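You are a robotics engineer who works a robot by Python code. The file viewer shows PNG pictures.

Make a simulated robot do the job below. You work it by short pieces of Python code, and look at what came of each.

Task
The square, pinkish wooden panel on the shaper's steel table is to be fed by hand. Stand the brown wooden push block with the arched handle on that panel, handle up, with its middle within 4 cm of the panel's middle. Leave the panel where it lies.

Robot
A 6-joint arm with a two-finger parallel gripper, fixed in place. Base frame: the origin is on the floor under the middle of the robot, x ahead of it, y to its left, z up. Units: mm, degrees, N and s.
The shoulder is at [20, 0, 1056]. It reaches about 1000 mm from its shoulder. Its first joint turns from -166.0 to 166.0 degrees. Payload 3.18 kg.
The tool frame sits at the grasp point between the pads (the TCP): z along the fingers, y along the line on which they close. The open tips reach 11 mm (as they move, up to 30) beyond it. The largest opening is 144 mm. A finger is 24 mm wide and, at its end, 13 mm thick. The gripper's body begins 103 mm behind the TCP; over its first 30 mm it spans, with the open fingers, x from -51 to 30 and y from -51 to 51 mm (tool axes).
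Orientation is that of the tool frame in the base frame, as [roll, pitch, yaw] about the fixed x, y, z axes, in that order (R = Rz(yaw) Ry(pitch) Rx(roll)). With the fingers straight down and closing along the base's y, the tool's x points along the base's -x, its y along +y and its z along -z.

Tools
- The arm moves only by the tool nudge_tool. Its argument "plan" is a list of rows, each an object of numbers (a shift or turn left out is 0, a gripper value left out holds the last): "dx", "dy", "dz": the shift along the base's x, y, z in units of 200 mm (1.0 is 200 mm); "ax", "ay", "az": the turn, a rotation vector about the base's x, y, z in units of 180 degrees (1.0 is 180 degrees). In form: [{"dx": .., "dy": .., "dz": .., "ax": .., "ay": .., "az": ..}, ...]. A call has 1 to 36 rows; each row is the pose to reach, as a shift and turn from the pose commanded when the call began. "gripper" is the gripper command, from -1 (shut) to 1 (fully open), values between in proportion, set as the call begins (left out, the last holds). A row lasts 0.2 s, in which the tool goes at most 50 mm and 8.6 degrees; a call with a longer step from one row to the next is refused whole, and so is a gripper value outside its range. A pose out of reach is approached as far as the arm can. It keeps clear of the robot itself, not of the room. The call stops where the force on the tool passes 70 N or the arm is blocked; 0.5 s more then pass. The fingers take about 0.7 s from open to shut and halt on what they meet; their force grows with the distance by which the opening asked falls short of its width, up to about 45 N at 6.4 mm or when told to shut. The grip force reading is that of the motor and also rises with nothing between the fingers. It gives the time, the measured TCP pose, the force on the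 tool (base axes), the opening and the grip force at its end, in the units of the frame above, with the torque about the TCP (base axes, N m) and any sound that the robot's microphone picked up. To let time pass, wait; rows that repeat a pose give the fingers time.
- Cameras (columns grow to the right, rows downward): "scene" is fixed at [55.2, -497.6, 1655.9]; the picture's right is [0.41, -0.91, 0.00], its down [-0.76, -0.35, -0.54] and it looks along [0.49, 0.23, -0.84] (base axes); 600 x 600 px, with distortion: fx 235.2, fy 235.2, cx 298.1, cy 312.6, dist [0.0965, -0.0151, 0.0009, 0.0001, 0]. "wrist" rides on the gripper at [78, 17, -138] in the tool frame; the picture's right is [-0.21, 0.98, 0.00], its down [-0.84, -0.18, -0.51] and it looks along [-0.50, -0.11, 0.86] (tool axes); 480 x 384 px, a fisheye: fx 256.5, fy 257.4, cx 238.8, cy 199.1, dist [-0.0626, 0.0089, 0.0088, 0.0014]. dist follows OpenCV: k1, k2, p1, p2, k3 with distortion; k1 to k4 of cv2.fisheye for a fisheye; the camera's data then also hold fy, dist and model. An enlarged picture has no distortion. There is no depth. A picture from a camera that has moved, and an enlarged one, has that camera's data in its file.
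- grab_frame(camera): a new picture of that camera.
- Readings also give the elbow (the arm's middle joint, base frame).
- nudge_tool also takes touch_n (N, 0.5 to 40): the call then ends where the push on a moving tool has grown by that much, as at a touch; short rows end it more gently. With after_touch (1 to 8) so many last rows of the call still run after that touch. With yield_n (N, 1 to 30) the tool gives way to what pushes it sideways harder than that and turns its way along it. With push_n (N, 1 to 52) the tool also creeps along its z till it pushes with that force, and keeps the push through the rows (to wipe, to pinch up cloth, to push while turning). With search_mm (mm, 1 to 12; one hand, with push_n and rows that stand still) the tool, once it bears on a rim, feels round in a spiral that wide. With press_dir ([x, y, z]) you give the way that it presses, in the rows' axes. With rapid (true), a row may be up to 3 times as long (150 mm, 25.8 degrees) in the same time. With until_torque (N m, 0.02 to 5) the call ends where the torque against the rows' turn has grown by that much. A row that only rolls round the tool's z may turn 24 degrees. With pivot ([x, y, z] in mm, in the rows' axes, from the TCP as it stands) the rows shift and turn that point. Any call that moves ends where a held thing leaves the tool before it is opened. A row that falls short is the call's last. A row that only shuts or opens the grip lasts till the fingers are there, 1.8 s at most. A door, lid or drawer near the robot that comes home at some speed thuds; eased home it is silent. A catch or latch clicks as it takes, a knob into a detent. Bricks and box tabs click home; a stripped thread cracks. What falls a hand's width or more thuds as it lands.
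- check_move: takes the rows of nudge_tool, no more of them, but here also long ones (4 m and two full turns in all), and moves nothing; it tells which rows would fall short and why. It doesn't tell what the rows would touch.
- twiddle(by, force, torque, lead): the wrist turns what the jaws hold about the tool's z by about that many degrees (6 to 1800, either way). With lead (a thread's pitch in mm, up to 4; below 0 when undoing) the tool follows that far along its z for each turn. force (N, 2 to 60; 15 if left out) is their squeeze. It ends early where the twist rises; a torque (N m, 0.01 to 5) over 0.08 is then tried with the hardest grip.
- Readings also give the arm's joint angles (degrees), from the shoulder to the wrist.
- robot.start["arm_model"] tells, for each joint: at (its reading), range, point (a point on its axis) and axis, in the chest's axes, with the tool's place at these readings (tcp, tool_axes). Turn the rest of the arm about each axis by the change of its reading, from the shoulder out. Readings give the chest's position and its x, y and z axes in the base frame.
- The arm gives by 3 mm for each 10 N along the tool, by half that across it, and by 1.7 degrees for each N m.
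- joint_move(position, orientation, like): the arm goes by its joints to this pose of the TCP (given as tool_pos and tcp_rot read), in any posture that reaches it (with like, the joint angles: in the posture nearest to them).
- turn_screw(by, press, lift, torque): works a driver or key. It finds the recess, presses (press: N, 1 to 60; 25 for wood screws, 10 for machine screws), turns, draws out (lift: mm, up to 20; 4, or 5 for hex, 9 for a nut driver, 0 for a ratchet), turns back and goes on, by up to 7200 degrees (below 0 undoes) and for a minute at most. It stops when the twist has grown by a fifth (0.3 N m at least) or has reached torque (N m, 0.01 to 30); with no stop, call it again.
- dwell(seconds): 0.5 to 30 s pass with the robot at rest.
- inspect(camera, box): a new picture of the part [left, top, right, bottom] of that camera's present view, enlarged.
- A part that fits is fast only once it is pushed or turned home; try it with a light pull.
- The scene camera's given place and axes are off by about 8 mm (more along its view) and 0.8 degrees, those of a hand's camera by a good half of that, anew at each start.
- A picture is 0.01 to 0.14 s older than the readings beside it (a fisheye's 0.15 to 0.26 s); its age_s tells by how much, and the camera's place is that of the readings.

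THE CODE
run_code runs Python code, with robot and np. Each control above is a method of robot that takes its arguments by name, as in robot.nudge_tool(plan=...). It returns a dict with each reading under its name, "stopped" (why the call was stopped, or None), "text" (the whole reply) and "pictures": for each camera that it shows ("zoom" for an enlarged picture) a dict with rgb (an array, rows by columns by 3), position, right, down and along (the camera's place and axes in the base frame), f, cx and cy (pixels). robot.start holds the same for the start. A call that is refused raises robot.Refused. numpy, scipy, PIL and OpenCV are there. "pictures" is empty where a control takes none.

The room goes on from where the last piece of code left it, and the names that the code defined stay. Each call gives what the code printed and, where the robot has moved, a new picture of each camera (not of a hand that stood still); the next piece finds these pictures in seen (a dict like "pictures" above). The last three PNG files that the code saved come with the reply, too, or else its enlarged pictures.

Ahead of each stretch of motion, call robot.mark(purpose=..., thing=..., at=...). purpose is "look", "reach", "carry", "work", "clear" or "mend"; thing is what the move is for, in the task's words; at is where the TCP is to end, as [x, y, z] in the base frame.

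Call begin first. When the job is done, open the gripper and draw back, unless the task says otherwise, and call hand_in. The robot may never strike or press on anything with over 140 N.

Request:
begin()

```text
The code runs in /workdir/runs/start0.
time_s: 0.0
tool_pos: [438.2, -27.8, 957.1]
tcp_rot: [180.0, -0.1, -180.0]
ft_force: [0.4, 0.0, 0.3]
torque: [0.03, -0.01, -0.04]
gripper_width: 143.8
grip_force: 0.0
joint angles: [3.8, 16.1, 0.0, 116.8, 0.0, 47.1, -3.8]
elbow: [167.2, -10.0, 1422.1]
chest position: [0.9, 0.2, 1056.6]
chest axes: [[1.0, 0.0, 0.0], [0.0, 1.0, 0.0], [0.0, 0.0, 1.0]]
at 0 s; pictures: scene, wrist
```

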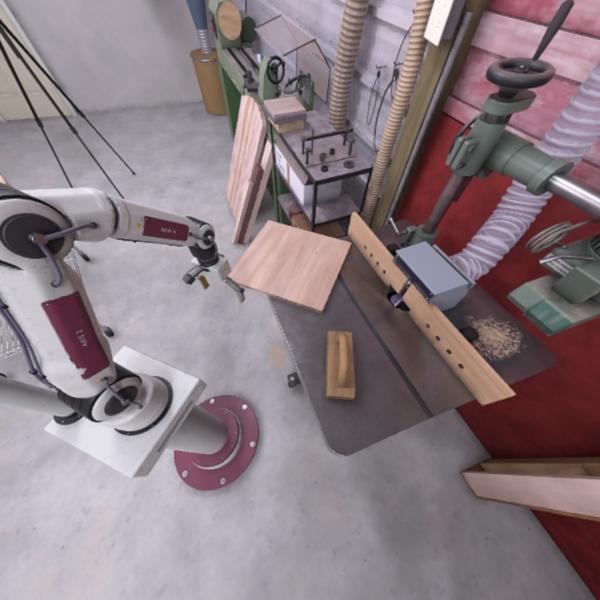

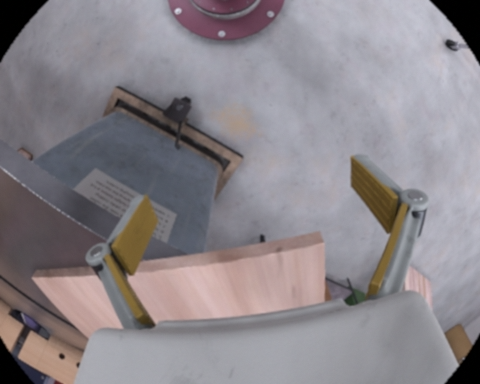

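```python
print(robot.start.keys())
for k,v in robot.start['pictures'].items():
    print(k,{a:b for a,b in v.items() if a!='rgb'})
print(robot.start['arm_model'])
z1=robot.inspect(camera='scene',box=[290,315,390,415])
z2=robot.inspect(camera='scene',box=[215,195,365,345])
print(z1['text'])
for z in (z1,z2):
    print({a:b for a,b in z['pictures']['zoom'].items() if a!='rgb'}, z['pictures']['zoom']['rgb'].shape)
```

```text
dict_keys(['stopped', 'text', 'time_s', 'tool_pos', 'tcp_rot', 'ft_force', 'torque', 'gripper_width', 'grip_force', 'joint angles', 'elbow', 'chest position', 'chest axes', 'pictures', 'arm_model'])
scene {'position': array([  55.2, -497.6, 1655.9]), 'right': array([ 0.4148, -0.9099,  0.    ]), 'down': array([-0.7638, -0.3482, -0.5435]), 'along': array([ 0.4946,  0.2255, -0.8394]), 'f': 235.2, 'cx': 298.1, 'cy': 312.6, 'fy': 235.2, 'dist': array([ 0.0965, -0.0151,  0.0009,  0.0001,  0.    ]), 'model': 'radial', 'age_s': 0.027}
wrist {'position': array([ 358.8,  -11.1, 1095.5]), 'right': array([ 2.083e-01,  9.781e-01, -1.000e-04]), 'down': array([ 0.8428, -0.1795,  0.5074]), 'along': array([ 0.4962, -0.1059, -0.8617]), 'f': 256.5, 'cx': 238.8, 'cy': 199.1, 'fy': 257.4, 'dist': array([-0.0626,  0.0089,  0.0088,  0.0014]), 'model': 'fisheye', 'age_s': 0.237}
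{'at': [3.83, 16.12, 0.0, 116.77, -0.04, 47.09, -3.81], 'range': [[-164.0, 164.0], [-84.0, 118.0], [0.0, 0.0], [2.0, 147.0], [-164.0, 164.0], [-115.0, 55.0], [-172.0, 172.0]], 'point': [[20.0, 0.0, -168.4], [20.0, 0.0, 0.0], [52.7, -2.2, 113.4], [165.7, -9.8, 367.4], [270.4, -16.8, 322.1], [437.7, -28.0, 166.3], [437.7, -28.0, 96.3]], 'axis': [[0.0, 0.0, -1.0], [0.0669, 0.9978, 0.0], [0.0, 0.0, 0.0], [0.0669, 0.9978, 0.0], [0.731, -0.049, -0.6807], [0.0663, 0.9978, -0.0006], [0.0002, -0.0006, -1.0]], 'slides': [False, False, False, False, False, False, False], 'tcp': [437.8, -28.1, -99.7], 'tool_axes': [[-1.0, -0.0001, -0.0002], [-0.0001, 1.0, -0.0006], [0.0002, -0.0006, -1.0]]}
6.07 times; it has an f, cx and cy of its own
{'position': array([  55.2, -497.6, 1655.9]), 'right': array([ 0.4148, -0.9099,  0.    ]), 'down': array([-0.7638, -0.3482, -0.5435]), 'along': array([ 0.4946,  0.2255, -0.8394]), 'f': 1428.5, 'cx': 49.3, 'cy': -12.7, 'age_s': 0.027} (600, 600, 3)
{'position': array([  55.2, -497.6, 1655.9]), 'right': array([ 0.4148, -0.9099,  0.    ]), 'down': array([-0.7638, -0.3482, -0.5435]), 'along': array([ 0.4946,  0.2255, -0.8394]), 'f': 951.9, 'cx': 331.7, 'cy': 467.6, 'age_s': 0.027} (600, 600, 3)
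at 0 s; pictures: 002_zoom.png, 003_zoom.png
```

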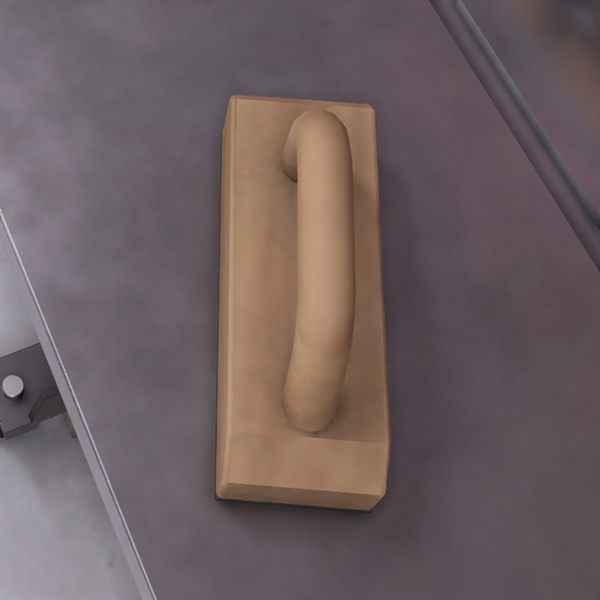

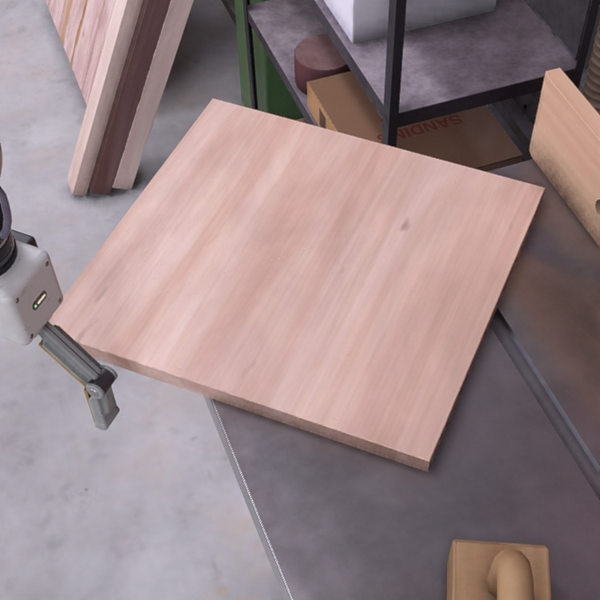

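```python
w1=robot.inspect(camera='wrist',box=[270,200,370,300])
w2=robot.inspect(camera='wrist',box=[0,230,100,330])
w3=robot.inspect(camera='wrist',box=[0,130,240,370])
for z in (w1,w2,w3):
    print({a:b for a,b in z['pictures']['zoom'].items() if a!='rgb'}, z['pictures']['zoom']['rgb'].shape)
```

```text
{'position': array([ 358.8,  -11.1, 1095.5]), 'right': array([ 2.083e-01,  9.781e-01, -1.000e-04]), 'down': array([ 0.8428, -0.1795,  0.5074]), 'along': array([ 0.4962, -0.1059, -0.8617]), 'f': 970.2, 'cx': -119.2, 'cy': 8.5, 'age_s': 0.237} (480, 480, 3)
{'position': array([ 358.8,  -11.1, 1095.5]), 'right': array([ 2.083e-01,  9.781e-01, -1.000e-04]), 'down': array([ 0.8428, -0.1795,  0.5074]), 'along': array([ 0.4962, -0.1059, -0.8617]), 'f': 418.5, 'cx': 738.8, 'cy': 9.2, 'age_s': 0.237} (480, 480, 3)
{'position': array([ 358.8,  -11.1, 1095.5]), 'right': array([ 2.083e-01,  9.781e-01, -1.000e-04]), 'down': array([ 0.8428, -0.1795,  0.5074]), 'along': array([ 0.4962, -0.1059, -0.8617]), 'f': 185.4, 'cx': 397.4, 'cy': 82.2, 'age_s': 0.237} (480, 480, 3)
at 0 s; pictures: 004_zoom.png, 005_zoom.png, 006_zoom.png
```

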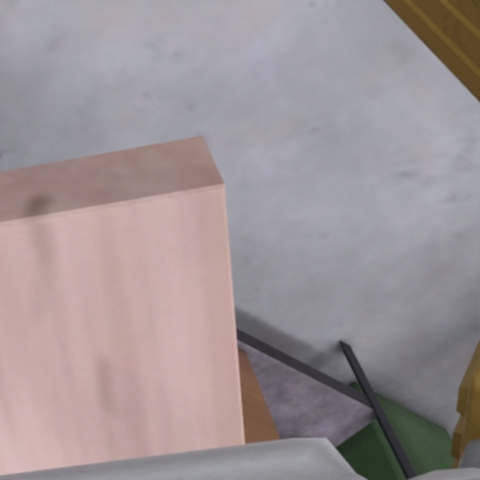

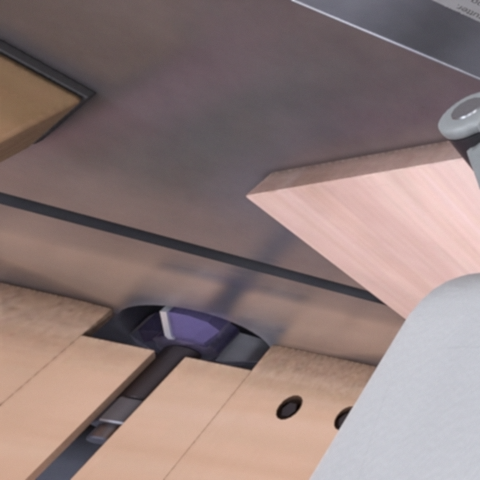

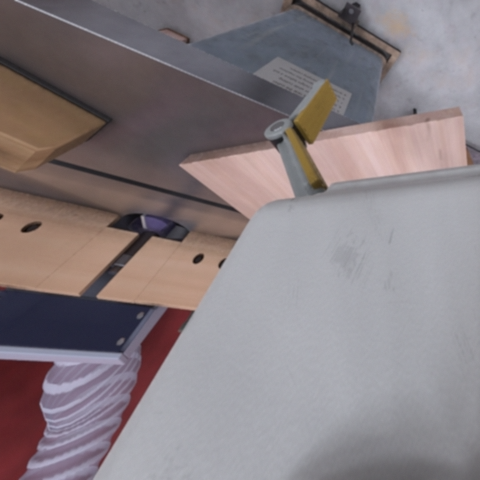

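```python
import cv2
def ray(p,u,v):
    if 'model' in p and p.get('model'):
        K=np.array([[p['f'],0,p['cx']],[0,p['fy'],p['cy']],[0,0,1.]])
        pt=np.array([[[u,v]]],float)
        if p['model']=='fisheye': x,y=cv2.fisheye.undistortPoints(pt,K,np.array(p['dist']))[0,0]
        else: x,y=cv2.undistortPoints(pt,K,np.array(p['dist']))[0,0]
    else:
        x=(u-p['cx'])/p['f'];y=(v-p['cy'])/p['f']
    d=x*np.array(p['right'])+y*np.array(p['down'])+np.array(p['along'])
    return np.array(p['position'],float),d/np.linalg.norm(d)
def tri(*rs):
    A=np.zeros((3,3));b=np.zeros(3)
    for o,d in rs:
        M=np.eye(3)-np.outer(d,d);A+=M;b+=M@o
    x=np.linalg.solve(A,b)
    return x.round(1),[round(float(np.linalg.norm(np.cross(x-o,d))),1) for o,d in rs]
def onz(p,u,v,z):
    o,d=ray(p,u,v);return (o+d*(z-o[2])/d[2]).round(1)
Z=lambda z:z['pictures']['zoom']
print('near right top',tri(ray(Z(z2),430,461),ray(Z(w2),247,196)))
print('near right bot',tri(ray(Z(z2),428,471),ray(Z(w2),270,173)))
print('near left top',tri(ray(Z(z2),44,327),ray(Z(w1),223,184)))
for zz in (860,870,880,890,900):
    P=[onz(Z(z2),*uv,zz) for uv in [(430,461),(545,187),(213,98),(44,327)]]
    print(zz,P,[round(np.linalg.norm(P[i]-P[i-1])) for i in range(4)],np.mean(P,0))
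    print('   ',onz(Z(w2),247,196,zz),onz(Z(w1),223,184,zz))
```

```text
near right top (array([ 532.4, -379.8,  920.4]), [0.4, 0.4])
near right bot (array([ 531.3, -379.6,  903.8]), [0.9, 0.9])
near left top (array([520.5,  35.2, 923.1]), [0.0, 0.0])
860 [array([ 572.1, -370. ,  860. ]), array([1007.6, -352. ,  860. ]), array([991.8, 103. , 860. ]), array([560.6,  81.1, 860. ])] [451, 436, 455, 432] [ 783.025 -134.475  860.   ]
    [ 591.5 -506.3  860. ] [579.7  52.1 860. ]
870 [array([ 565.6, -371.6,  870. ]), array([ 995.6, -353.8,  870. ]), array([980. ,  95.4, 870. ]), array([554.3,  73.8, 870. ])] [446, 430, 449, 426] [ 773.875 -139.05   870.   ]
    [ 581.6 -485.3  870. ] [570.3  49.4 870. ]
880 [array([ 559.1, -373.2,  880. ]), array([ 983.6, -355.7,  880. ]), array([968.2,  87.9, 880. ]), array([547.9,  66.5, 880. ])] [440, 425, 444, 421] [ 764.7   -143.625  880.   ]
    [ 571.8 -464.2  880. ] [560.9  46.7 880. ]
890 [array([ 552.6, -374.8,  890. ]), array([ 971.7, -357.5,  890. ]), array([956.5,  80.3, 890. ]), array([541.6,  59.3, 890. ])] [434, 419, 438, 415] [ 755.6   -148.175  890.   ]
    [ 561.9 -443.2  890. ] [551.5  44.  890. ]
900 [array([ 546.1, -376.4,  900. ]), array([ 959.7, -359.3,  900. ]), array([944.7,  72.8, 900. ]), array([535.2,  52. , 900. ])] [429, 414, 432, 410] [ 746.425 -152.725  900.   ]
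    [ 552.  -422.2  900. ] [542.2  41.4 900. ]
at 0 s; pictures: none, as the robot has not moved
```

```python
zz=921
P=[onz(Z(z2),*uv,zz) for uv in [(430,461),(545,187),(213,98),(44,327)]]
print(P,[round(np.linalg.norm(P[i]-P[i-1])) for i in range(4)],np.mean(P,0))
print('table',[onz(Z(z2),*uv,903) for uv in [(212,402),(292,598),(530,160),(490,168)]])
print('block bottom', [onz(Z(z1),*uv,903) for uv in [(215,500),(372,513),(222,135)]])
print(onz(Z(w2),95,93,903),onz(Z(w3),111,121,903))
print(tri(ray(Z(z1),222,135),ray(Z(w2),95,93)))
for h in (925,935,945):
  print(h,[onz(Z(z1),*uv,h) for uv in [(232,96),(375,105),(390,443),(230,432)]])
for h in (960,975,990,1005):
  print(h,[onz(Z(z1),*uv,h) for uv in [(325,150),(327,250),(325,330)]])
w4=robot.inspect(camera='wrist',box=[0,190,40,270])
z3=robot.inspect(camera='scene',box=[250,200,550,480])
```

```text
[array([ 532.5, -379.8,  921. ]), array([ 934.6, -363.2,  921. ]), array([920. ,  56.9, 921. ]), array([521.9,  36.7, 921. ])] [417, 402, 420, 399] [ 727.25 -162.35  921.  ]
table [array([ 520. , -155.9,  903. ]), array([ 362.2, -319.9,  903. ]), array([ 994.2, -329.2,  903. ]), array([ 960.9, -290.6,  903. ])]
block bottom [array([ 250.7, -501.3,  903. ]), array([ 277.7, -576. ,  903. ]), array([ 446.8, -430.8,  903. ])]
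[ 446.1 -428.2  903. ] [ 448.2 -432.7  903. ]
(array([ 446.9, -430.7,  902. ]), [0.3, 0.3])
925 [array([ 461.4, -429. ,  925. ]), array([ 490.2, -506.4,  925. ]), array([ 307.7, -571.6,  925. ]), array([ 279.3, -496.1,  925. ])]
935 [array([ 455.9, -430. ,  935. ]), array([ 484.3, -506.3,  935. ]), array([ 304.2, -570.6,  935. ]), array([ 276.3, -496.2,  935. ])]
945 [array([ 450.3, -430.9,  945. ]), array([ 478.3, -506.2,  945. ]), array([ 300.8, -569.6,  945. ]), array([ 273.2, -496.2,  945. ])]
960 [array([ 431.7, -489.7,  960. ]), array([ 377.3, -509. ,  960. ]), array([ 336.1, -521.7,  960. ])]
975 [array([ 423.6, -489.9,  975. ]), array([ 370.4, -508.8,  975. ]), array([ 330. , -521.2,  975. ])]
990 [array([ 415.5, -490. ,  990. ]), array([ 363.4, -508.5,  990. ]), array([ 324. , -520.7,  990. ])]
1005 [array([ 407.4, -490.2, 1005. ]), array([ 356.5, -508.3, 1005. ]), array([ 317.9, -520.2, 1005. ])]
at 0 s; pictures: 007_zoom.png, 008_zoom.png
```

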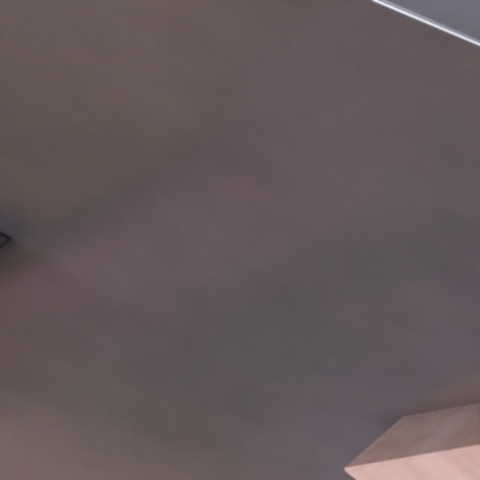

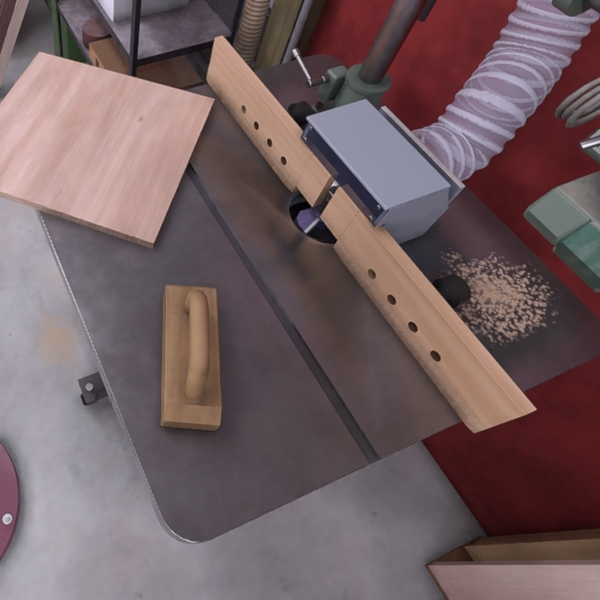

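```python
from PIL import Image
from scipy.spatial.transform import Rotation as Rot
def proj(p,X):
    X=np.atleast_2d(X)-np.array(p['position'])
    c=np.stack([X@p['right'],X@p['down'],X@p['along']],1)
    if p.get('model'):
        K=np.array([[p['f'],0,p['cx']],[0,p['fy'],p['cy']],[0,0,1.]])
        if p['model']=='fisheye': return cv2.fisheye.projectPoints(c[None],np.zeros(3),np.zeros(3),K,np.array(p['dist']))[0].reshape(-1,2)
        return cv2.projectPoints(c,np.zeros(3),np.zeros(3),K,np.array(p['dist']))[0].reshape(-1,2)
    return np.stack([p['f']*c[:,0]/c[:,2]+p['cx'],p['f']*c[:,1]/c[:,2]+p['cy']],1)
im=Z(z1)['rgb'][80:530,190:420].astype(float)
im=np.clip((im-50)*1.7,0,255).astype(np.uint8)
Image.fromarray(im).resize((230*3,450*3),Image.BICUBIC).save('blk.png')
yaw=np.radians(19.8);u=np.array([np.cos(yaw),np.sin(yaw),0]);n=np.array([-u[1],u[0],0])
def Rtool(yaw_deg,tilt):
    return Rot.from_euler('z',yaw_deg,degrees=True)*Rot.from_euler('y',-tilt,degrees=True)*Rot.from_matrix(np.diag([-1,1,-1.]))
p0=np.array(robot.start['tool_pos']);R0=Rot.from_euler('xyz',robot.start['tcp_rot'],degrees=True)
def row(p,R,p0,R0):
    d=(np.array(p)-p0)/200;a=(R*R0.inv()).as_rotvec()/np.pi
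    return dict(dx=float(d[0]),dy=float(d[1]),dz=float(d[2]),ax=float(a[0]),ay=float(a[1]),az=float(a[2]))
for t in (0,15,20,25):
    R=Rtool(19.8,t);zt=R.as_matrix()[:,2]
    g=np.array([362,-503,1000.]);pl=np.array([725,-165,1020.])
    pts=[g-120*zt,g,g+[0,0,70],pl+[0,0,50],pl,pl-100*zt]
    print(t,zt.round(2),robot.check_move(plan=[row(p,R,p0,R0) for p in pts])['text'])
```

```text
0 [ 0.  0. -1.] would fall short: row 1, 2, 3, 4, 5, 6 (row 1: joint 5 at its end (1 is at the shoulder); short by 347.0 mm and 14.0 degrees; no clear posture reaches the last pose from here; it does with the tool turned by [10.0, -28.0, 0.0] degrees about the base axes)
15 [ 0.24  0.09 -0.97] would fall short: row 1, 2, 3, 4, 5, 6 (row 1: joint 5 at its end (1 is at the shoulder); short by 262.0 mm and 12.0 degrees; no clear posture reaches the last pose from here; it does with the tool turned by [5.0, -14.0, 0.0] degrees about the base axes)
20 [ 0.32  0.12 -0.94] would fall short: row 1, 2, 3, 4, 5, 6 (row 1: joint 5 at its end (1 is at the shoulder); short by 240.0 mm and 12.0 degrees; no clear posture reaches the last pose from here; it does with the tool turned by [5.0, -14.0, 0.0] degrees about the base axes)
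25 [ 0.4   0.14 -0.91] would fall short: row 1, 2, 3, 4, 6 (row 1: joint 5 at its end (1 is at the shoulder); short by 218.0 mm and 13.0 degrees; another posture of the arm reaches the last pose)
at 0 s; pictures: scene, wrist, blk.png
```

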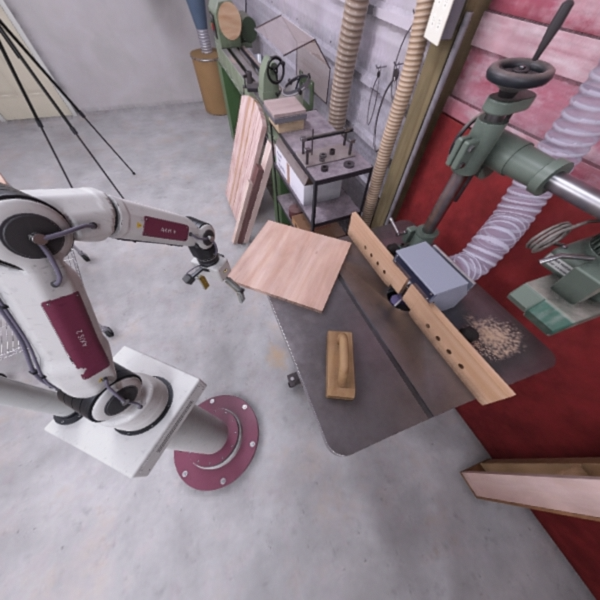

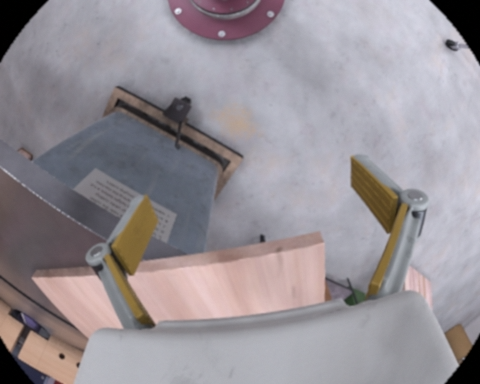

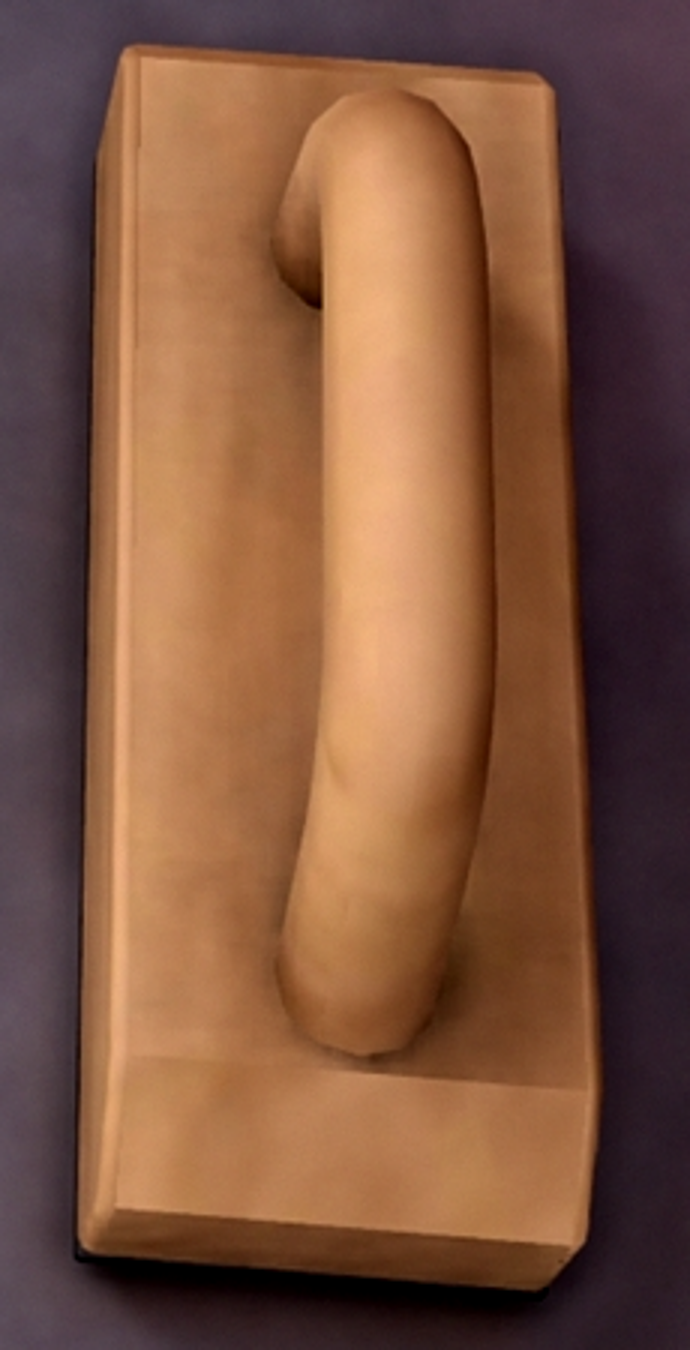

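```python
from scipy.optimize import least_squares
am=robot.start['arm_model'];chest=np.array(robot.start['chest position'])
at=np.array(am['at']);AX=np.array(am['axis']);PT=np.array(am['point']);RG=np.array(am['range'])
idx=[0,1,3,4,5,6]
def fk(q6,full=False):
    R=np.eye(3);t=np.zeros(3);pts=[]
    for k,i in enumerate(idx):
        pts.append(R@PT[i]+t+chest)
        Ri=Rot.from_rotvec(AX[i]/np.linalg.norm(AX[i])*np.radians(q6[k]-at[i])).as_matrix()
        ti=PT[i]-Ri@PT[i]
        t=R@ti+t;R=R@Ri
    p=R@np.array(am['tcp'])+t+chest;Rt=R@np.array(am['tool_axes']).T
    return (p,Rt,pts) if full else (p,Rt)
def ik(p,R,q0):
    def f(q):
        pp,RR=fk(q);return np.r_[pp-p,300*Rot.from_matrix(RR@R.as_matrix().T).as_rotvec()]
    s=least_squares(f,q0);return s.x,np.linalg.norm(s.fun)
q0=at[idx]
def Rt2(yaw,tilt,roll):
    return Rot.from_euler('z',yaw,degrees=True)*Rot.from_euler('x',-roll,degrees=True)*Rot.from_euler('y',-tilt,degrees=True)*Rot.from_matrix(np.diag([-1,1,-1.]))
np.set_printoptions(suppress=True,linewidth=200)
g=np.array([362,-503,995.]);pl=np.array([725,-165,1013.])
for tilt,roll,yaw2 in [(0,0,70),(0,15,70),(0,25,70),(0,30,70),(15,25,46),(20,20,46),(20,25,46),(25,20,20),(30,20,20),(30,25,20),(30,30,20),(40,0,20),(40,15,20)]:
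    R=Rt2(19.8,tilt,roll);zt=R.as_matrix()[:,2];R2=Rt2(yaw2,tilt,roll);zt2=R2.as_matrix()[:,2]
    print(tilt,roll,yaw2,zt.round(2))
    q=q0
    for p,RR in [(g-80*zt,R),(g,R),(g+[0,0,60],R),(pl+[0,0,40],R2),(pl,R2),(pl-80*zt2,R2)]:
        q,e=ik(p,RR,q0);print('    ',p.round(),q.round(),round(e,1))
```

```text
0 0 70 [ 0.  0. -1.]
     [ 362. -503. 1075.] [ 56.  37.  60.   0.  83. -76.] 0.0
     [ 362. -503.  995.] [ 56.  39.  70.   0.  70. -76.] 0.0
     [ 362. -503. 1055.] [ 56.  38.  63.   0.  79. -76.] 0.0
     [ 725. -165. 1053.] [ 13.  64.  12.   0. 100. -83.] 27.0
     [ 725. -165. 1013.] [ 13.  67.  12.   0.  99. -83.] 17.2
     [ 725. -165. 1093.] [ 13.  61.  12.   0. 102. -83.] 38.3
0 15 70 [ 0.09 -0.24 -0.97]
     [ 355. -484. 1072.] [ 53.  23.  86.  -5.  57. -71.] 0.0
     [ 362. -503.  995.] [ 54.  30.  89.  -6.  47. -71.] 0.0
     [ 362. -503. 1055.] [ 54.  27.  83.  -5.  56. -72.] 0.0
     [ 725. -165. 1053.] [ 12.  48.  46.  -2.  71. -82.] 0.0
     [ 725. -165. 1013.] [ 12.  48.  53.  -2.  65. -82.] 0.0
     [ 706. -158. 1090.] [ 12.  43.  48.  -2.  74. -82.] 0.0
0 25 70 [ 0.14 -0.4  -0.91]
     [ 351. -471. 1068.] [ 51.  17. 100. -12.  41. -64.] 0.0
     [ 362. -503.  995.] [ 53.  25. 100. -14.  32. -62.] 0.0
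     [ 362. -503. 1055.] [ 53.  22.  94. -11.  41. -65.] 0.0
     [ 725. -165. 1053.] [ 12.  39.  65.  -4.  51. -80.] 0.0
     [ 725. -165. 1013.] [ 12.  40.  70.  -5.  45. -79.] 0.0
     [ 693. -153. 1086.] [ 11.  32.  71.  -5.  52. -79.] 0.0
0 30 70 [ 0.17 -0.47 -0.87]
     [ 348. -465. 1064.] [ 50.  14. 106. -18.  33. -57.] 0.0
     [ 362. -503.  995.] [ 52.  23. 105. -22.  25. -54.] 0.0
     [ 362. -503. 1055.] [ 52.  19.  99. -17.  33. -60.] 0.0
     [ 725. -165. 1053.] [ 12.  36.  73.  -6.  42. -78.] 0.0
     [ 725. -165. 1013.] [ 12.  37.  77.  -7.  36. -77.] 0.0
     [ 687. -151. 1082.] [ 11.  28.  80.  -7.  42. -77.] 0.0
15 25 46 [ 0.38 -0.3  -0.88]
     [ 331. -479. 1065.] [ 62.  15. 104.  20.  36. -99.] 0.0
     [ 362. -503.  995.] [  61.   24.  103.   23.   28. -102.] 0.0
     [ 362. -503. 1055.] [ 61.  20.  98.  18.  36. -96.] 0.0
     [ 725. -165. 1053.] [ 14.  36.  72.   1.  43. -64.] 0.0
     [ 725. -165. 1013.] [ 14.  38.  76.   2.  38. -64.] 0.0
     [ 687. -157. 1083.] [ 14.  29.  79.   1.  43. -64.] 0.0
20 20 46 [ 0.43 -0.19 -0.88]
     [ 328. -488. 1066.] [  66.   18.   98.   27.   45. -106.] 0.0
     [ 362. -503.  995.] [  63.   26.   99.   30.   37. -108.] 0.0
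     [ 362. -503. 1055.] [  63.   23.   93.   25.   45. -102.] 0.0
     [ 725. -165. 1053.] [ 16.  38.  69.  12.  48. -72.] 0.0
     [ 725. -165. 1013.] [ 16.  39.  73.  13.  42. -74.] 0.0
     [ 687. -167. 1084.] [ 18.  31.  75.  13.  48. -74.] 0.0
20 25 46 [ 0.46 -0.26 -0.85]
     [ 325. -482. 1063.] [  66.   16.  105.   31.   38. -111.] 0.0
     [ 362. -503.  995.] [  63.   25.  103.   36.   30. -115.] 0.0
     [ 362. -503. 1055.] [  63.   21.   98.   29.   37. -107.] 0.0
     [ 725. -165. 1053.] [ 16.  35.  75.  10.  40. -72.] 0.0
     [ 725. -165. 1013.] [ 16.  37.  79.  11.  34. -74.] 0.0
     [ 683. -163. 1081.] [ 16.  28.  83.  11.  39. -74.] 0.0
25 20 20 [ 0.5  -0.15 -0.85]
     [ 322. -491. 1063.] [  70.   19.   99.   35.   47. -115.] 0.0
     [ 362. -503.  995.] [  66.   27.   99.   39.   39. -118.] 0.0
     [ 362. -503. 1055.] [  66.   23.   94.   34.   46. -110.] 0.0
     [ 725. -165. 1053.] [ 12.  35.  75.  -3.  38. -35.] 0.0
     [ 725. -165. 1013.] [ 12.  36.  79.  -4.  33. -34.] 0.0
     [ 685. -153. 1081.] [ 12.  27.  83.  -3.  38. -35.] 0.0
30 20 20 [ 0.57 -0.11 -0.81]
     [ 316. -494. 1060.] [  73.   21.   99.   42.   50. -123.] 0.0
     [ 362. -503.  995.] [  68.   28.   99.   47.   42. -126.] 0.0
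     [ 362. -503. 1055.] [  68.   24.   94.   41.   48. -118.] 0.0
     [ 725. -165. 1053.] [ 14.  33.  81.   4.  31. -42.] 0.0
     [ 725. -165. 1013.] [ 14.  35.  84.   4.  26. -43.] 0.0
     [ 679. -156. 1078.] [ 14.  25.  89.   4.  30. -42.] 0.0
30 25 20 [ 0.59 -0.17 -0.78]
     [ 314. -489. 1058.] [  73.   18.  105.   48.   44. -131.] 0.0
     [ 362. -503.  995.] [  68.   27.  104.   54.   37. -136.] 0.0
     [ 362. -503. 1055.] [  68.   22.   99.   46.   43. -125.] 0.0
     [ 725. -165. 1053.] [ 12.  32.  84.  -5.  26. -35.] 0.0
     [ 725. -165. 1013.] [ 12.  34.  87.  -7.  21. -34.] 0.0
     [ 677. -151. 1076.] [ 12.  23.  93.  -6.  25. -34.] 0.0
30 30 20 [ 0.62 -0.24 -0.75]
     [ 313. -484. 1055.] [  73.   16.  110. -125.  -39.   39.] 0.0
     [ 362. -503.  995.] [  68.   25.  108. -116.  -33.   33.] 0.0
     [ 362. -503. 1055.] [  68.   21.  104.   53.   37. -134.] 0.0
     [ 725. -165. 1053.] [ 11.  31.  87. -18.  22. -25.] 0.0
     [ 725. -165. 1013.] [ 11.  33.  90. -23.  17. -19.] 0.0
     [ 676. -146. 1073.] [ 10.  22.  97. -21.  21. -21.] 0.0
40 0 20 [ 0.6   0.22 -0.77]
     [ 314. -520. 1056.] [  77.   37.   75.   41.   78. -109.] 0.0
     [ 362. -503.  995.] [  72.   39.   81.   44.   68. -112.] 0.0
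     [ 362. -503. 1055.] [  72.   36.   76.   42.   74. -106.] 0.0
     [ 725. -165. 1053.] [ 22.  36.  77.  40.  43. -66.] 0.0
     [ 725. -165. 1013.] [ 22.  38.  80.  44.  39. -72.] 0.0
     [ 677. -183. 1074.] [ 26.  30.  84.  42.  44. -71.] 0.0
40 15 20 [ 0.67  0.03 -0.74]
     [ 308. -505. 1054.] [  78.   27.   93.   49.   62. -128.] 0.0
     [ 362. -503.  995.] [  72.   33.   94. -127.  -54.   49.] 0.0
     [ 362. -503. 1055.] [  72.   29.   90.   49.   59. -123.] 0.0
     [ 725. -165. 1053.] [ 18.  31.  86.  34.  26. -70.] 0.0
     [ 725. -165. 1013.] [ 18.  34.  89.  41.  22. -78.] 0.0
     [ 671. -168. 1072.] [ 21.  24.  96.  38.  26. -76.] 0.0
at 0 s; pictures: none, as the robot has not moved
```

```python
C=np.array([362.3,-503.4,903])
def loc(p): d=np.array(p)-C;return np.array([d@u,d@n,d[2]]).round(1)
for h in (943,947):
    print(h,'top',[loc(onz(Z(z1),*uv,h)) for uv in [(231.7,95.7),(374.3,106),(230,431),(389.3,443.3)]])
    print('feet',[loc(onz(Z(z1),*uv,h)) for uv in [(305.7,158.3),(310.7,403.3)]])
for h in (980,990,1000,1010):
    print(h,[loc(onz(Z(z1),*uv,h)) for uv in [(325.7,180),(326.3,296.7),(297.7,250),(355,250)]])
def bez(P,t):
    P=[np.array(p,float) for p in P]
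    while len(P)>1:P=[(1-t)*a+t*b for a,b in zip(P[:-1],P[1:])]
    return P[0]
def path(ctrl,Ra,Rb,N):
    ts=np.linspace(0,1,400);B=np.array([bez(ctrl,t) for t in ts]);s=np.r_[0,np.cumsum(np.linalg.norm(np.diff(B,axis=0),axis=1))]
    out=[];rv=(Rb*Ra.inv()).as_rotvec()
    for k in range(1,N+1):
        x=k/N;e=x*x*(3-2*x)
        out.append((bez(ctrl,np.interp(e*s[-1],s,ts)),Rot.from_rotvec(rv*e)*Ra))
    return out
Rg=Rt2(19.8,18,21);zg=Rg.as_matrix()[:,2];Rp=Rt2(46,18,21);zp=Rp.as_matrix()[:,2]
g=np.array([364,-503,1000.])-8*zg
pre=g-85*zg
A=path([p0,p0+[-10,-90,100],pre+[30,170,25],pre],R0,Rg,18)
q=q0
for p,R in A:
    q,e=ik(p,R,q);print(p.round(),q.round())
pl=np.array([727,-164,1018.])-8*zp
B=path([g,g+[0,0,100],pl+[-20,-20,80],pl+[0,0,10]],Rg,Rp,12)
for p,R in B:
    q,e=ik(p,R,q);print(p.round(),q.round())
print(robot.check_move(plan=[row(p,R,p0,R0) for p,R in A+[(g,Rg)]+B+[(pl,Rp),(pl-120*zp,Rp)]])['text'])
```

```text
943 top [array([108.6,  38.4,  40. ]), array([108.6, -41.9,  40. ]), array([-80.3,  36.8,  40. ]), array([-79.9, -41.5,  40. ])]
feet [array([72.7, -2.8, 40. ]), array([-63.2,  -3.3,  40. ])]
947 top [array([106.4,  38.7,  44. ]), array([106.4, -41.1,  44. ]), array([-81.5,  37.2,  44. ]), array([-81.1, -40.6,  44. ])]
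feet [array([70.7, -2.2, 44. ]), array([-64.5,  -2.6,  44. ])]
980 [array([42.4, -7.2, 77. ]), array([-21.1,  -6. ,  77. ]), array([ 2.4,  7.8, 77. ]), array([  4.8, -21. ,  77. ])]
990 [array([37.5, -5.4, 87. ]), array([-25. ,  -4.3,  87. ]), array([-1.9,  9.3, 87. ]), array([  0.5, -19.1,  87. ])]
1000 [array([32.7, -3.7, 97. ]), array([-29. ,  -2.6,  97. ]), array([-6.2, 10.8, 97. ]), array([ -3.8, -17.1,  97. ])]
1010 [array([ 27.8,  -2. , 107. ]), array([-32.9,  -0.9, 107. ]), array([-10.5,  12.3, 107. ]), array([ -8.2, -15.2, 107. ])]
[438. -31. 960.] [  4.  16. 117.  -0.  48.  -4.]
[437. -40. 969.] [  5.  15. 117.  -1.  48.  -5.]
[434. -54. 983.] [  7.  13. 116.  -1.  49.  -8.]
[430. -75. 999.] [  9.  11. 116.  -2.  50. -11.]
[ 424. -101. 1015.] [ 13.   8. 116.  -3.  51. -15.]
[ 416. -131. 1032.] [ 17.   6. 116.  -3.  51. -21.]
[ 407. -165. 1047.] [ 22.   4. 116.  -3.  51. -28.]
[ 396. -202. 1060.] [ 27.   3. 115.  -2.  50. -36.]
[ 385. -241. 1071.] [ 33.   3. 114.  -0.  49. -45.]
[ 374. -280. 1079.] [ 39.   3. 113.   2.  48. -54.]
[ 364. -319. 1085.] [ 45.   4. 111.   6.  47. -64.]
[ 354. -356. 1088.] [ 51.   6. 109.   9.  46. -73.]
[ 346. -391. 1089.] [ 55.   8. 107.  13.  46. -81.]
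[ 339. -421. 1088.] [ 59.  10. 104.  16.  45. -88.]
[ 333. -447. 1087.] [ 62.  13. 102.  19.  45. -94.]
[ 329. -466. 1085.] [ 64.  15. 100.  21.  45. -98.]
[ 327. -479. 1083.] [  65.   16.   99.   22.   45. -101.]
[ 326. -483. 1083.] [  65.   16.   98.   23.   45. -102.]
[ 362. -500. 1017.] [  62.   24.   98.   26.   38. -104.]
[ 375. -488. 1040.] [  61.   22.   97.   24.   40. -101.]
[ 404. -461. 1059.] [ 57.  21.  96.  22.  42. -97.]
[ 443. -425. 1073.] [ 51.  20.  95.  20.  43. -93.]
[ 488. -383. 1081.] [ 45.  20.  94.  17.  43. -88.]
[ 537. -338. 1085.] [ 38.  21.  91.  15.  44. -83.]
[ 585. -293. 1084.] [ 31.  23.  87.  13.  44. -78.]
[ 631. -251. 1080.] [ 25.  27.  83.  11.  45. -74.]
[ 670. -214. 1071.] [ 21.  31.  78.  10.  46. -71.]
[ 701. -185. 1059.] [ 18.  34.  73.   9.  46. -70.]
[ 719. -168. 1044.] [ 16.  37.  71.   9.  45. -69.]
[ 723. -164. 1035.] [ 15.  38.  71.   9.  45. -70.]
every row is in reach
at 0 s; pictures: scene, wrist
```

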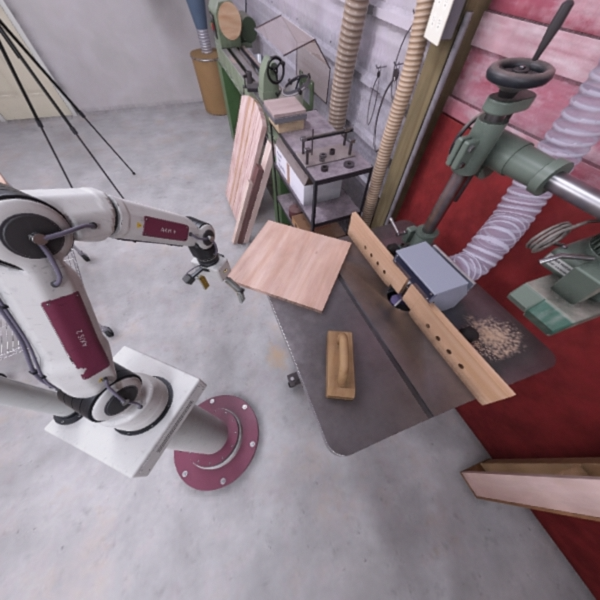

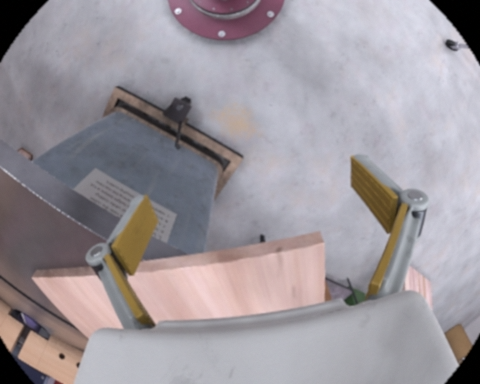

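```python
cmd=[p0.copy(),R0]
def go(poses,**kw):
    r=robot.nudge_tool(plan=[row(p,R,*cmd) for p,R in poses],**kw)
    cmd[0],cmd[1]=np.array(poses[-1][0]),poses[-1][1]
    print(r['text']);return r
robot.mark(purpose='reach',thing='brown wooden push block',at=[float(x) for x in g])
try:
    r=go(A,gripper=-0.1)
except Exception as e:
    print(type(e),e)
```

```text
time_s: 4.2
tool_pos: [326.5, -483.5, 1082.2]
tcp_rot: [-157.9, 17.0, -153.5]
ft_force: [0.0, -0.2, 1.1]
torque: [0.01, 0.01, 0.04]
gripper_width: 64.4
grip_force: 0.1
joint angles: [65.2, 16.4, 0.0, 98.2, 23.4, 45.5, -102.0]
elbow: [85.2, -131.4, 1423.3]
joints allow a turn about the tool's z of: [270.0, -70.0]
chest position: [0.9, 0.2, 1056.6]
chest axes: [[1.0, 0.0, 0.0], [0.0, 1.0, 0.0], [0.0, 0.0, 1.0]]
at 4 s; pictures: scene, wrist
```

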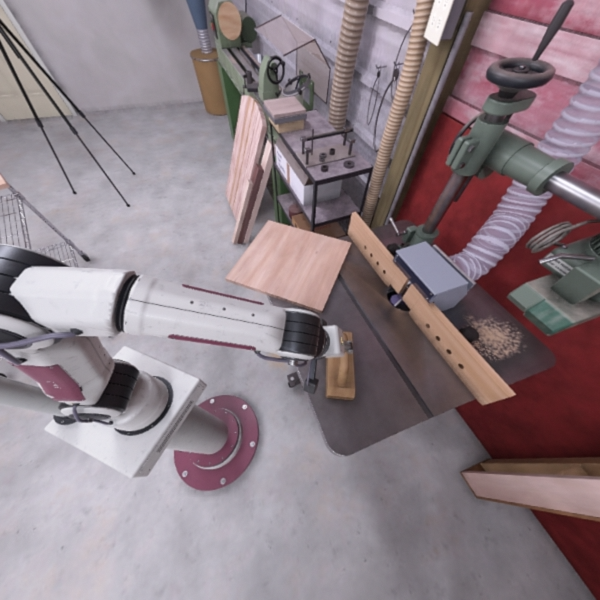

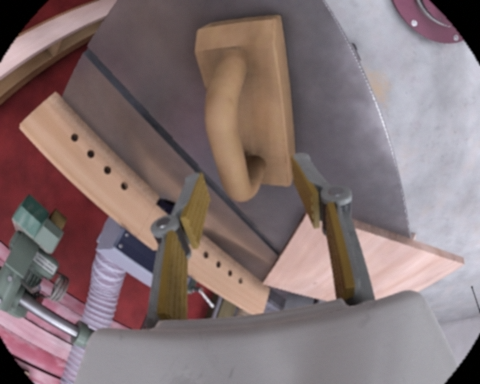

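```python
w5=robot.inspect(camera='wrist',box=[140,0,360,220]);W=Z(w5)
print({a:b for a,b in W.items() if a!='rgb'})
def L(a,b,c):return C+a*u+b*n+np.array([0,0,c])
im=cv2.resize(W['rgb'],None,fx=2,fy=2,interpolation=cv2.INTER_CUBIC)
for X in [L(104,40,0),L(-104,40,0),L(-104,-40,0),L(106,39,44),L(-81,38,44),L(-81,-41,44),L(32,-3,99),L(0,-2.5,99),L(-30,-2,99),L(71,-2,44),L(-64,-2.5,44)]:
    a=proj(W,X)[0]*2+.5;cv2.circle(im,(int(a[0]),int(a[1])),3,(0,255,0),-1)
Image.fromarray(im).save('ov.png')
z4=robot.inspect(camera='scene',box=[215,195,365,345]);Image.fromarray(Z(z4)['rgb']).save('pan.png')
w6=robot.inspect(camera='wrist',box=[250,150,480,380]);Image.fromarray(Z(w6)['rgb']).resize((960,960),Image.BICUBIC).save('pan2.png')
```

```text
{'position': array([ 198.5, -472.7, 1175.6]), 'right': array([-0.1322,  0.9482, -0.2889]), 'down': array([0.5694, 0.3112, 0.7609]), 'along': array([ 0.8113, -0.064 , -0.581 ]), 'f': 373.8, 'cx': 209.7, 'cy': 444.2, 'age_s': 0.227}
at 4 s; pictures: ov.png, pan.png, pan2.png
```

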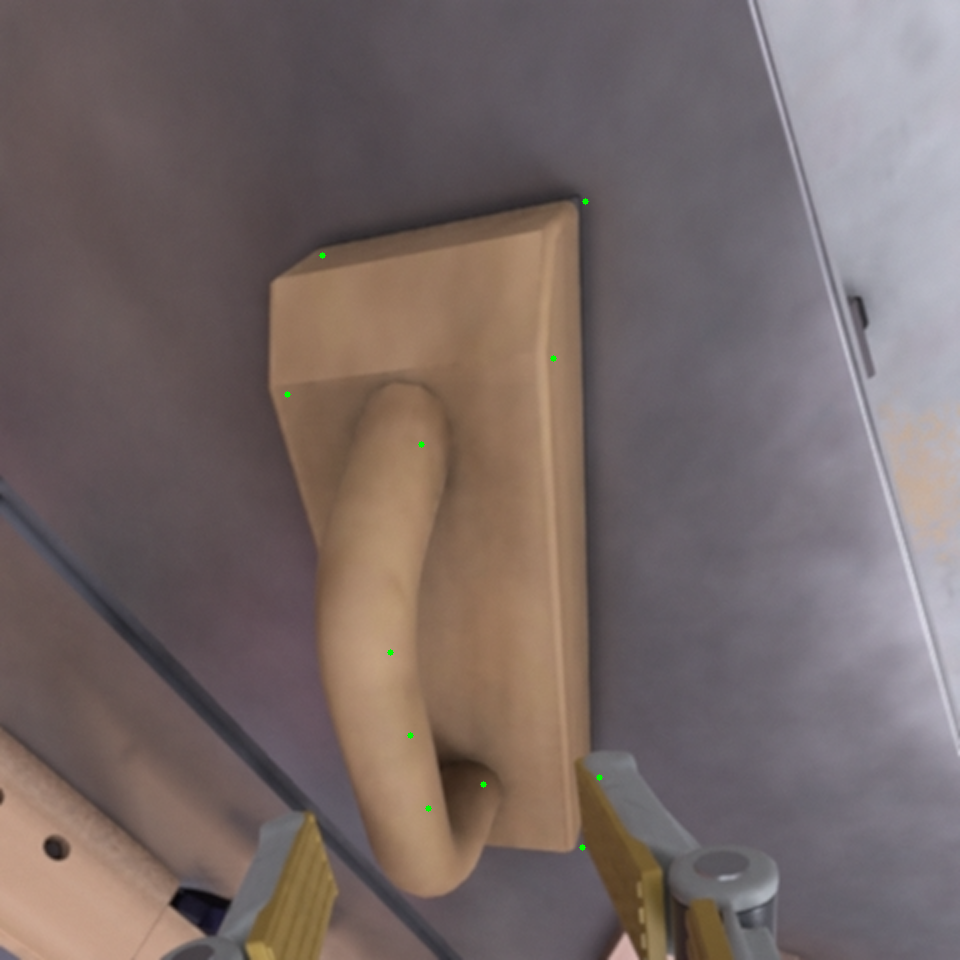

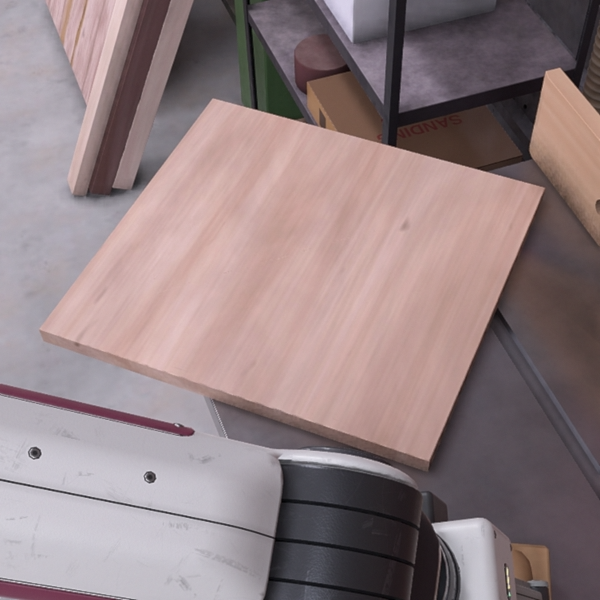

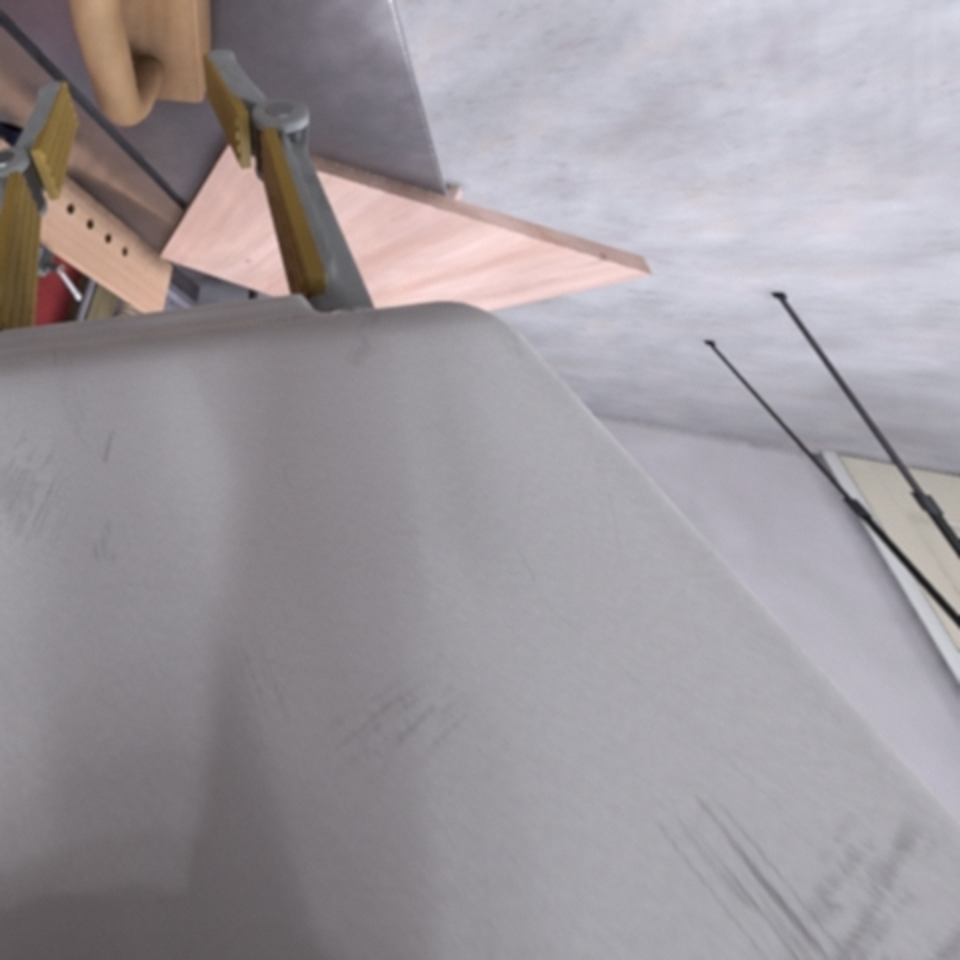

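```python
W6=Z(w6)
Rn=Rot.from_euler('xyz',r['tcp_rot'],degrees=True);pn=np.array(r['tool_pos'])
for y in (-32.2,32.2):
    for x in (12,-12):
        print(x,y,[ (proj(W,pn+Rn.apply([x,y,zz]))[0]*2).round() for zz in (22,26,30)])
h=lambda a,b:(a/2-.25,b/2-.25)
obs={'nrt':[(Z(z2),430,461,0),(Z(w2),247,196,1)],
'nrb':[(Z(z2),428,471,0),(Z(w2),270,173,1)],
'nlt':[(Z(z4),40,330,0),(Z(w1),223,184,1),(W6,*h(652,273),1)],
'nlb':[(Z(z4),43,340,0),(Z(w1),204,136,1),(W6,*h(642,257),1)],
'frt':[(Z(z2),545,187,0),(W6,*h(162,257),1)],
'bfl':[(Z(z1),221.7,133.3,0),(Z(w2),95,93,1)],
'bnl':[(Z(z1),214.7,500,0),(W,*h(580,194),1)],
'bnr':[(Z(z1),371.7,513.3,0),(W,*h(322,247),1)],
'ber':[(Z(z1),389.3,443.3,0),(W,*h(271,386),1)],
'bel':[(Z(z1),230,431,0),(W,*h(541,353),1)],
'bft':[(Z(z1),231.7,95.7,0),(W,*h(569,851),1)]}
def adj(p,e):
    M=np.stack([p['right'],p['down'],p['along']],1);M2=M@Rot.from_rotvec(np.radians(e[3:])).as_matrix()
    q=dict(p);q['position']=np.array(p['position'])+M@e[:3];q['right'],q['down'],q['along']=M2.T;return q
keys=list(obs)
x0=np.r_[np.zeros(12),np.concatenate([tri(*[ray(p,a,b) for p,a,b,_ in obs[k]])[0] for k in keys])]
def res(x):
    o=list(x[:3]/6)+list(x[3:6]/.5)+list(x[6:9]/3)+list(x[9:12]/.3)
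    for i,k in enumerate(keys):
        for p,a,b,c in obs[k]:
            o+=list((proj(adj(p,x[6*c:6*c+6]),x[12+3*i:15+3*i])[0]-[a,b])/1.5)
    return np.array(o)
s=least_squares(res,x0);x=s.x;print(x[:12].round(2),np.abs(s.fun).max(),s.cost)
eS,eW=x[:6],x[6:12]
X={k:x[12+3*i:15+3*i] for i,k in enumerate(keys)}
for k in keys:print(k,X[k].round(1),loc(X[k]))
S1=adj(Z(z1),eS);Wa=adj(W,eW)
for hh in (990,1000,1010,1020):
    print(hh,[loc(onz(S1,*uv,hh)) for uv in [(325.7,180),(326.3,240),(326.3,296.7)]],[loc(onz(Wa,*h(*uv),hh)) for uv in [(402,810),(384,735),(369,655)]])
zt=np.mean([X[k][2] for k in ('nrt','nlt','frt')])
P=[onz(adj(Z(z4),eS),*uv,zt) for uv in [(430,461),(545,187),(213,98),(40,330)]]
print(P,[round(np.linalg.norm(P[i]-P[i-1])) for i in range(4)],np.mean(P,0))
```

```text
12 -32.2 [array([273., 816.]), array([276., 809.]), array([279., 802.])]
-12 -32.2 [array([302., 901.]), array([305., 893.]), array([307., 885.])]
12 32.2 [array([547., 761.]), array([544., 755.]), array([542., 749.])]
-12 32.2 [array([559., 854.]), array([557., 846.]), array([554., 839.])]
[ 3.17  0.16 -0.02  0.03  0.12  0.51  0.16  0.71  0.26 -0.11 -0.07 -0.1 ] 1.0251869765367316 2.658411836904713
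nrt [ 535.4 -384.4  919.3] [203.2  53.3  16.3]
nrb [ 534.2 -384.2  902.5] [202.1  53.9  -0.5]
nlt [524.   35.7 920.6] [334.7 452.4  17.6]
nlb [524.   36.3 902.8] [334.9 453.   -0.2]
frt [ 937.5 -371.1  919.6] [586.  -70.4  16.6]
bfl [ 449.  -434.3  901.8] [105.   35.7  -1.2]
bnl [ 251.5 -503.5  901.2] [-104.3   37.5   -1.8]
bnr [ 279.1 -579.1  896.9] [-103.9  -43.    -6.1]
ber [ 296.6 -571.2  955.6] [-84.7 -41.6  52.6]
bel [ 273.7 -498.7  947.7] [-81.8  34.4  44.7]
bft [ 445.3 -436.3  956.2] [100.8  35.   53.2]
990 [array([36.7, -9.3, 87. ]), array([ 3.8, -8.6, 87. ]), array([-25.8,  -7.6,  87. ])] [array([ 48. , -20.7,  87. ]), array([ 11.9, -19. ,  87. ]), array([-19.7, -16.1,  87. ])]
1000 [array([31.8, -7.5, 97. ]), array([-0.5, -6.8, 97. ]), array([-29.8,  -6. ,  97. ])] [array([ 37.7, -15.1,  97. ]), array([  3.5, -13.5,  97. ]), array([-26.4, -10.7,  97. ])]
1010 [array([ 26.9,  -5.9, 107. ]), array([ -4.9,  -5.1, 107. ]), array([-33.7,  -4.2, 107. ])] [array([ 27.5,  -9.4, 107. ]), array([ -4.7,  -7.9, 107. ]), array([-33. ,  -5.4, 107. ])]
1020 [array([ 22.1,  -4.1, 117. ]), array([ -9.3,  -3.4, 117. ]), array([-37.7,  -2.5, 117. ])] [array([ 17.2,  -3.7, 117. ]), array([-13.1,  -2.3, 117. ]), array([-39.6,   0.1, 117. ])]
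[array([ 534.9, -384.5,  919.8]), array([ 937.4, -371.4,  919.8]), array([927.9,  50.3, 919.8]), array([523.6,  35.1, 919.8])] [420, 403, 422, 405] [ 730.95  -167.625  919.8  ]
at 4 s; pictures: none, as the robot has not moved
```

```python
w7=robot.inspect(camera='wrist',box=[150,160,250,260])
w8=robot.inspect(camera='wrist',box=[270,140,370,240])
a=np.hstack([Z(w7)['rgb'],Z(w8)['rgb']]);Image.fromarray(a).resize((1440,720),Image.BICUBIC).save('f.png')
a=robot.start['pictures']['wrist']['rgb']
Image.fromarray(np.hstack([a[180:300,70:190],a[135:255,330:450]])).resize((1440,720),Image.BICUBIC).save('f0.png')
```

```text
at 4 s; pictures: f.png, f0.png
```

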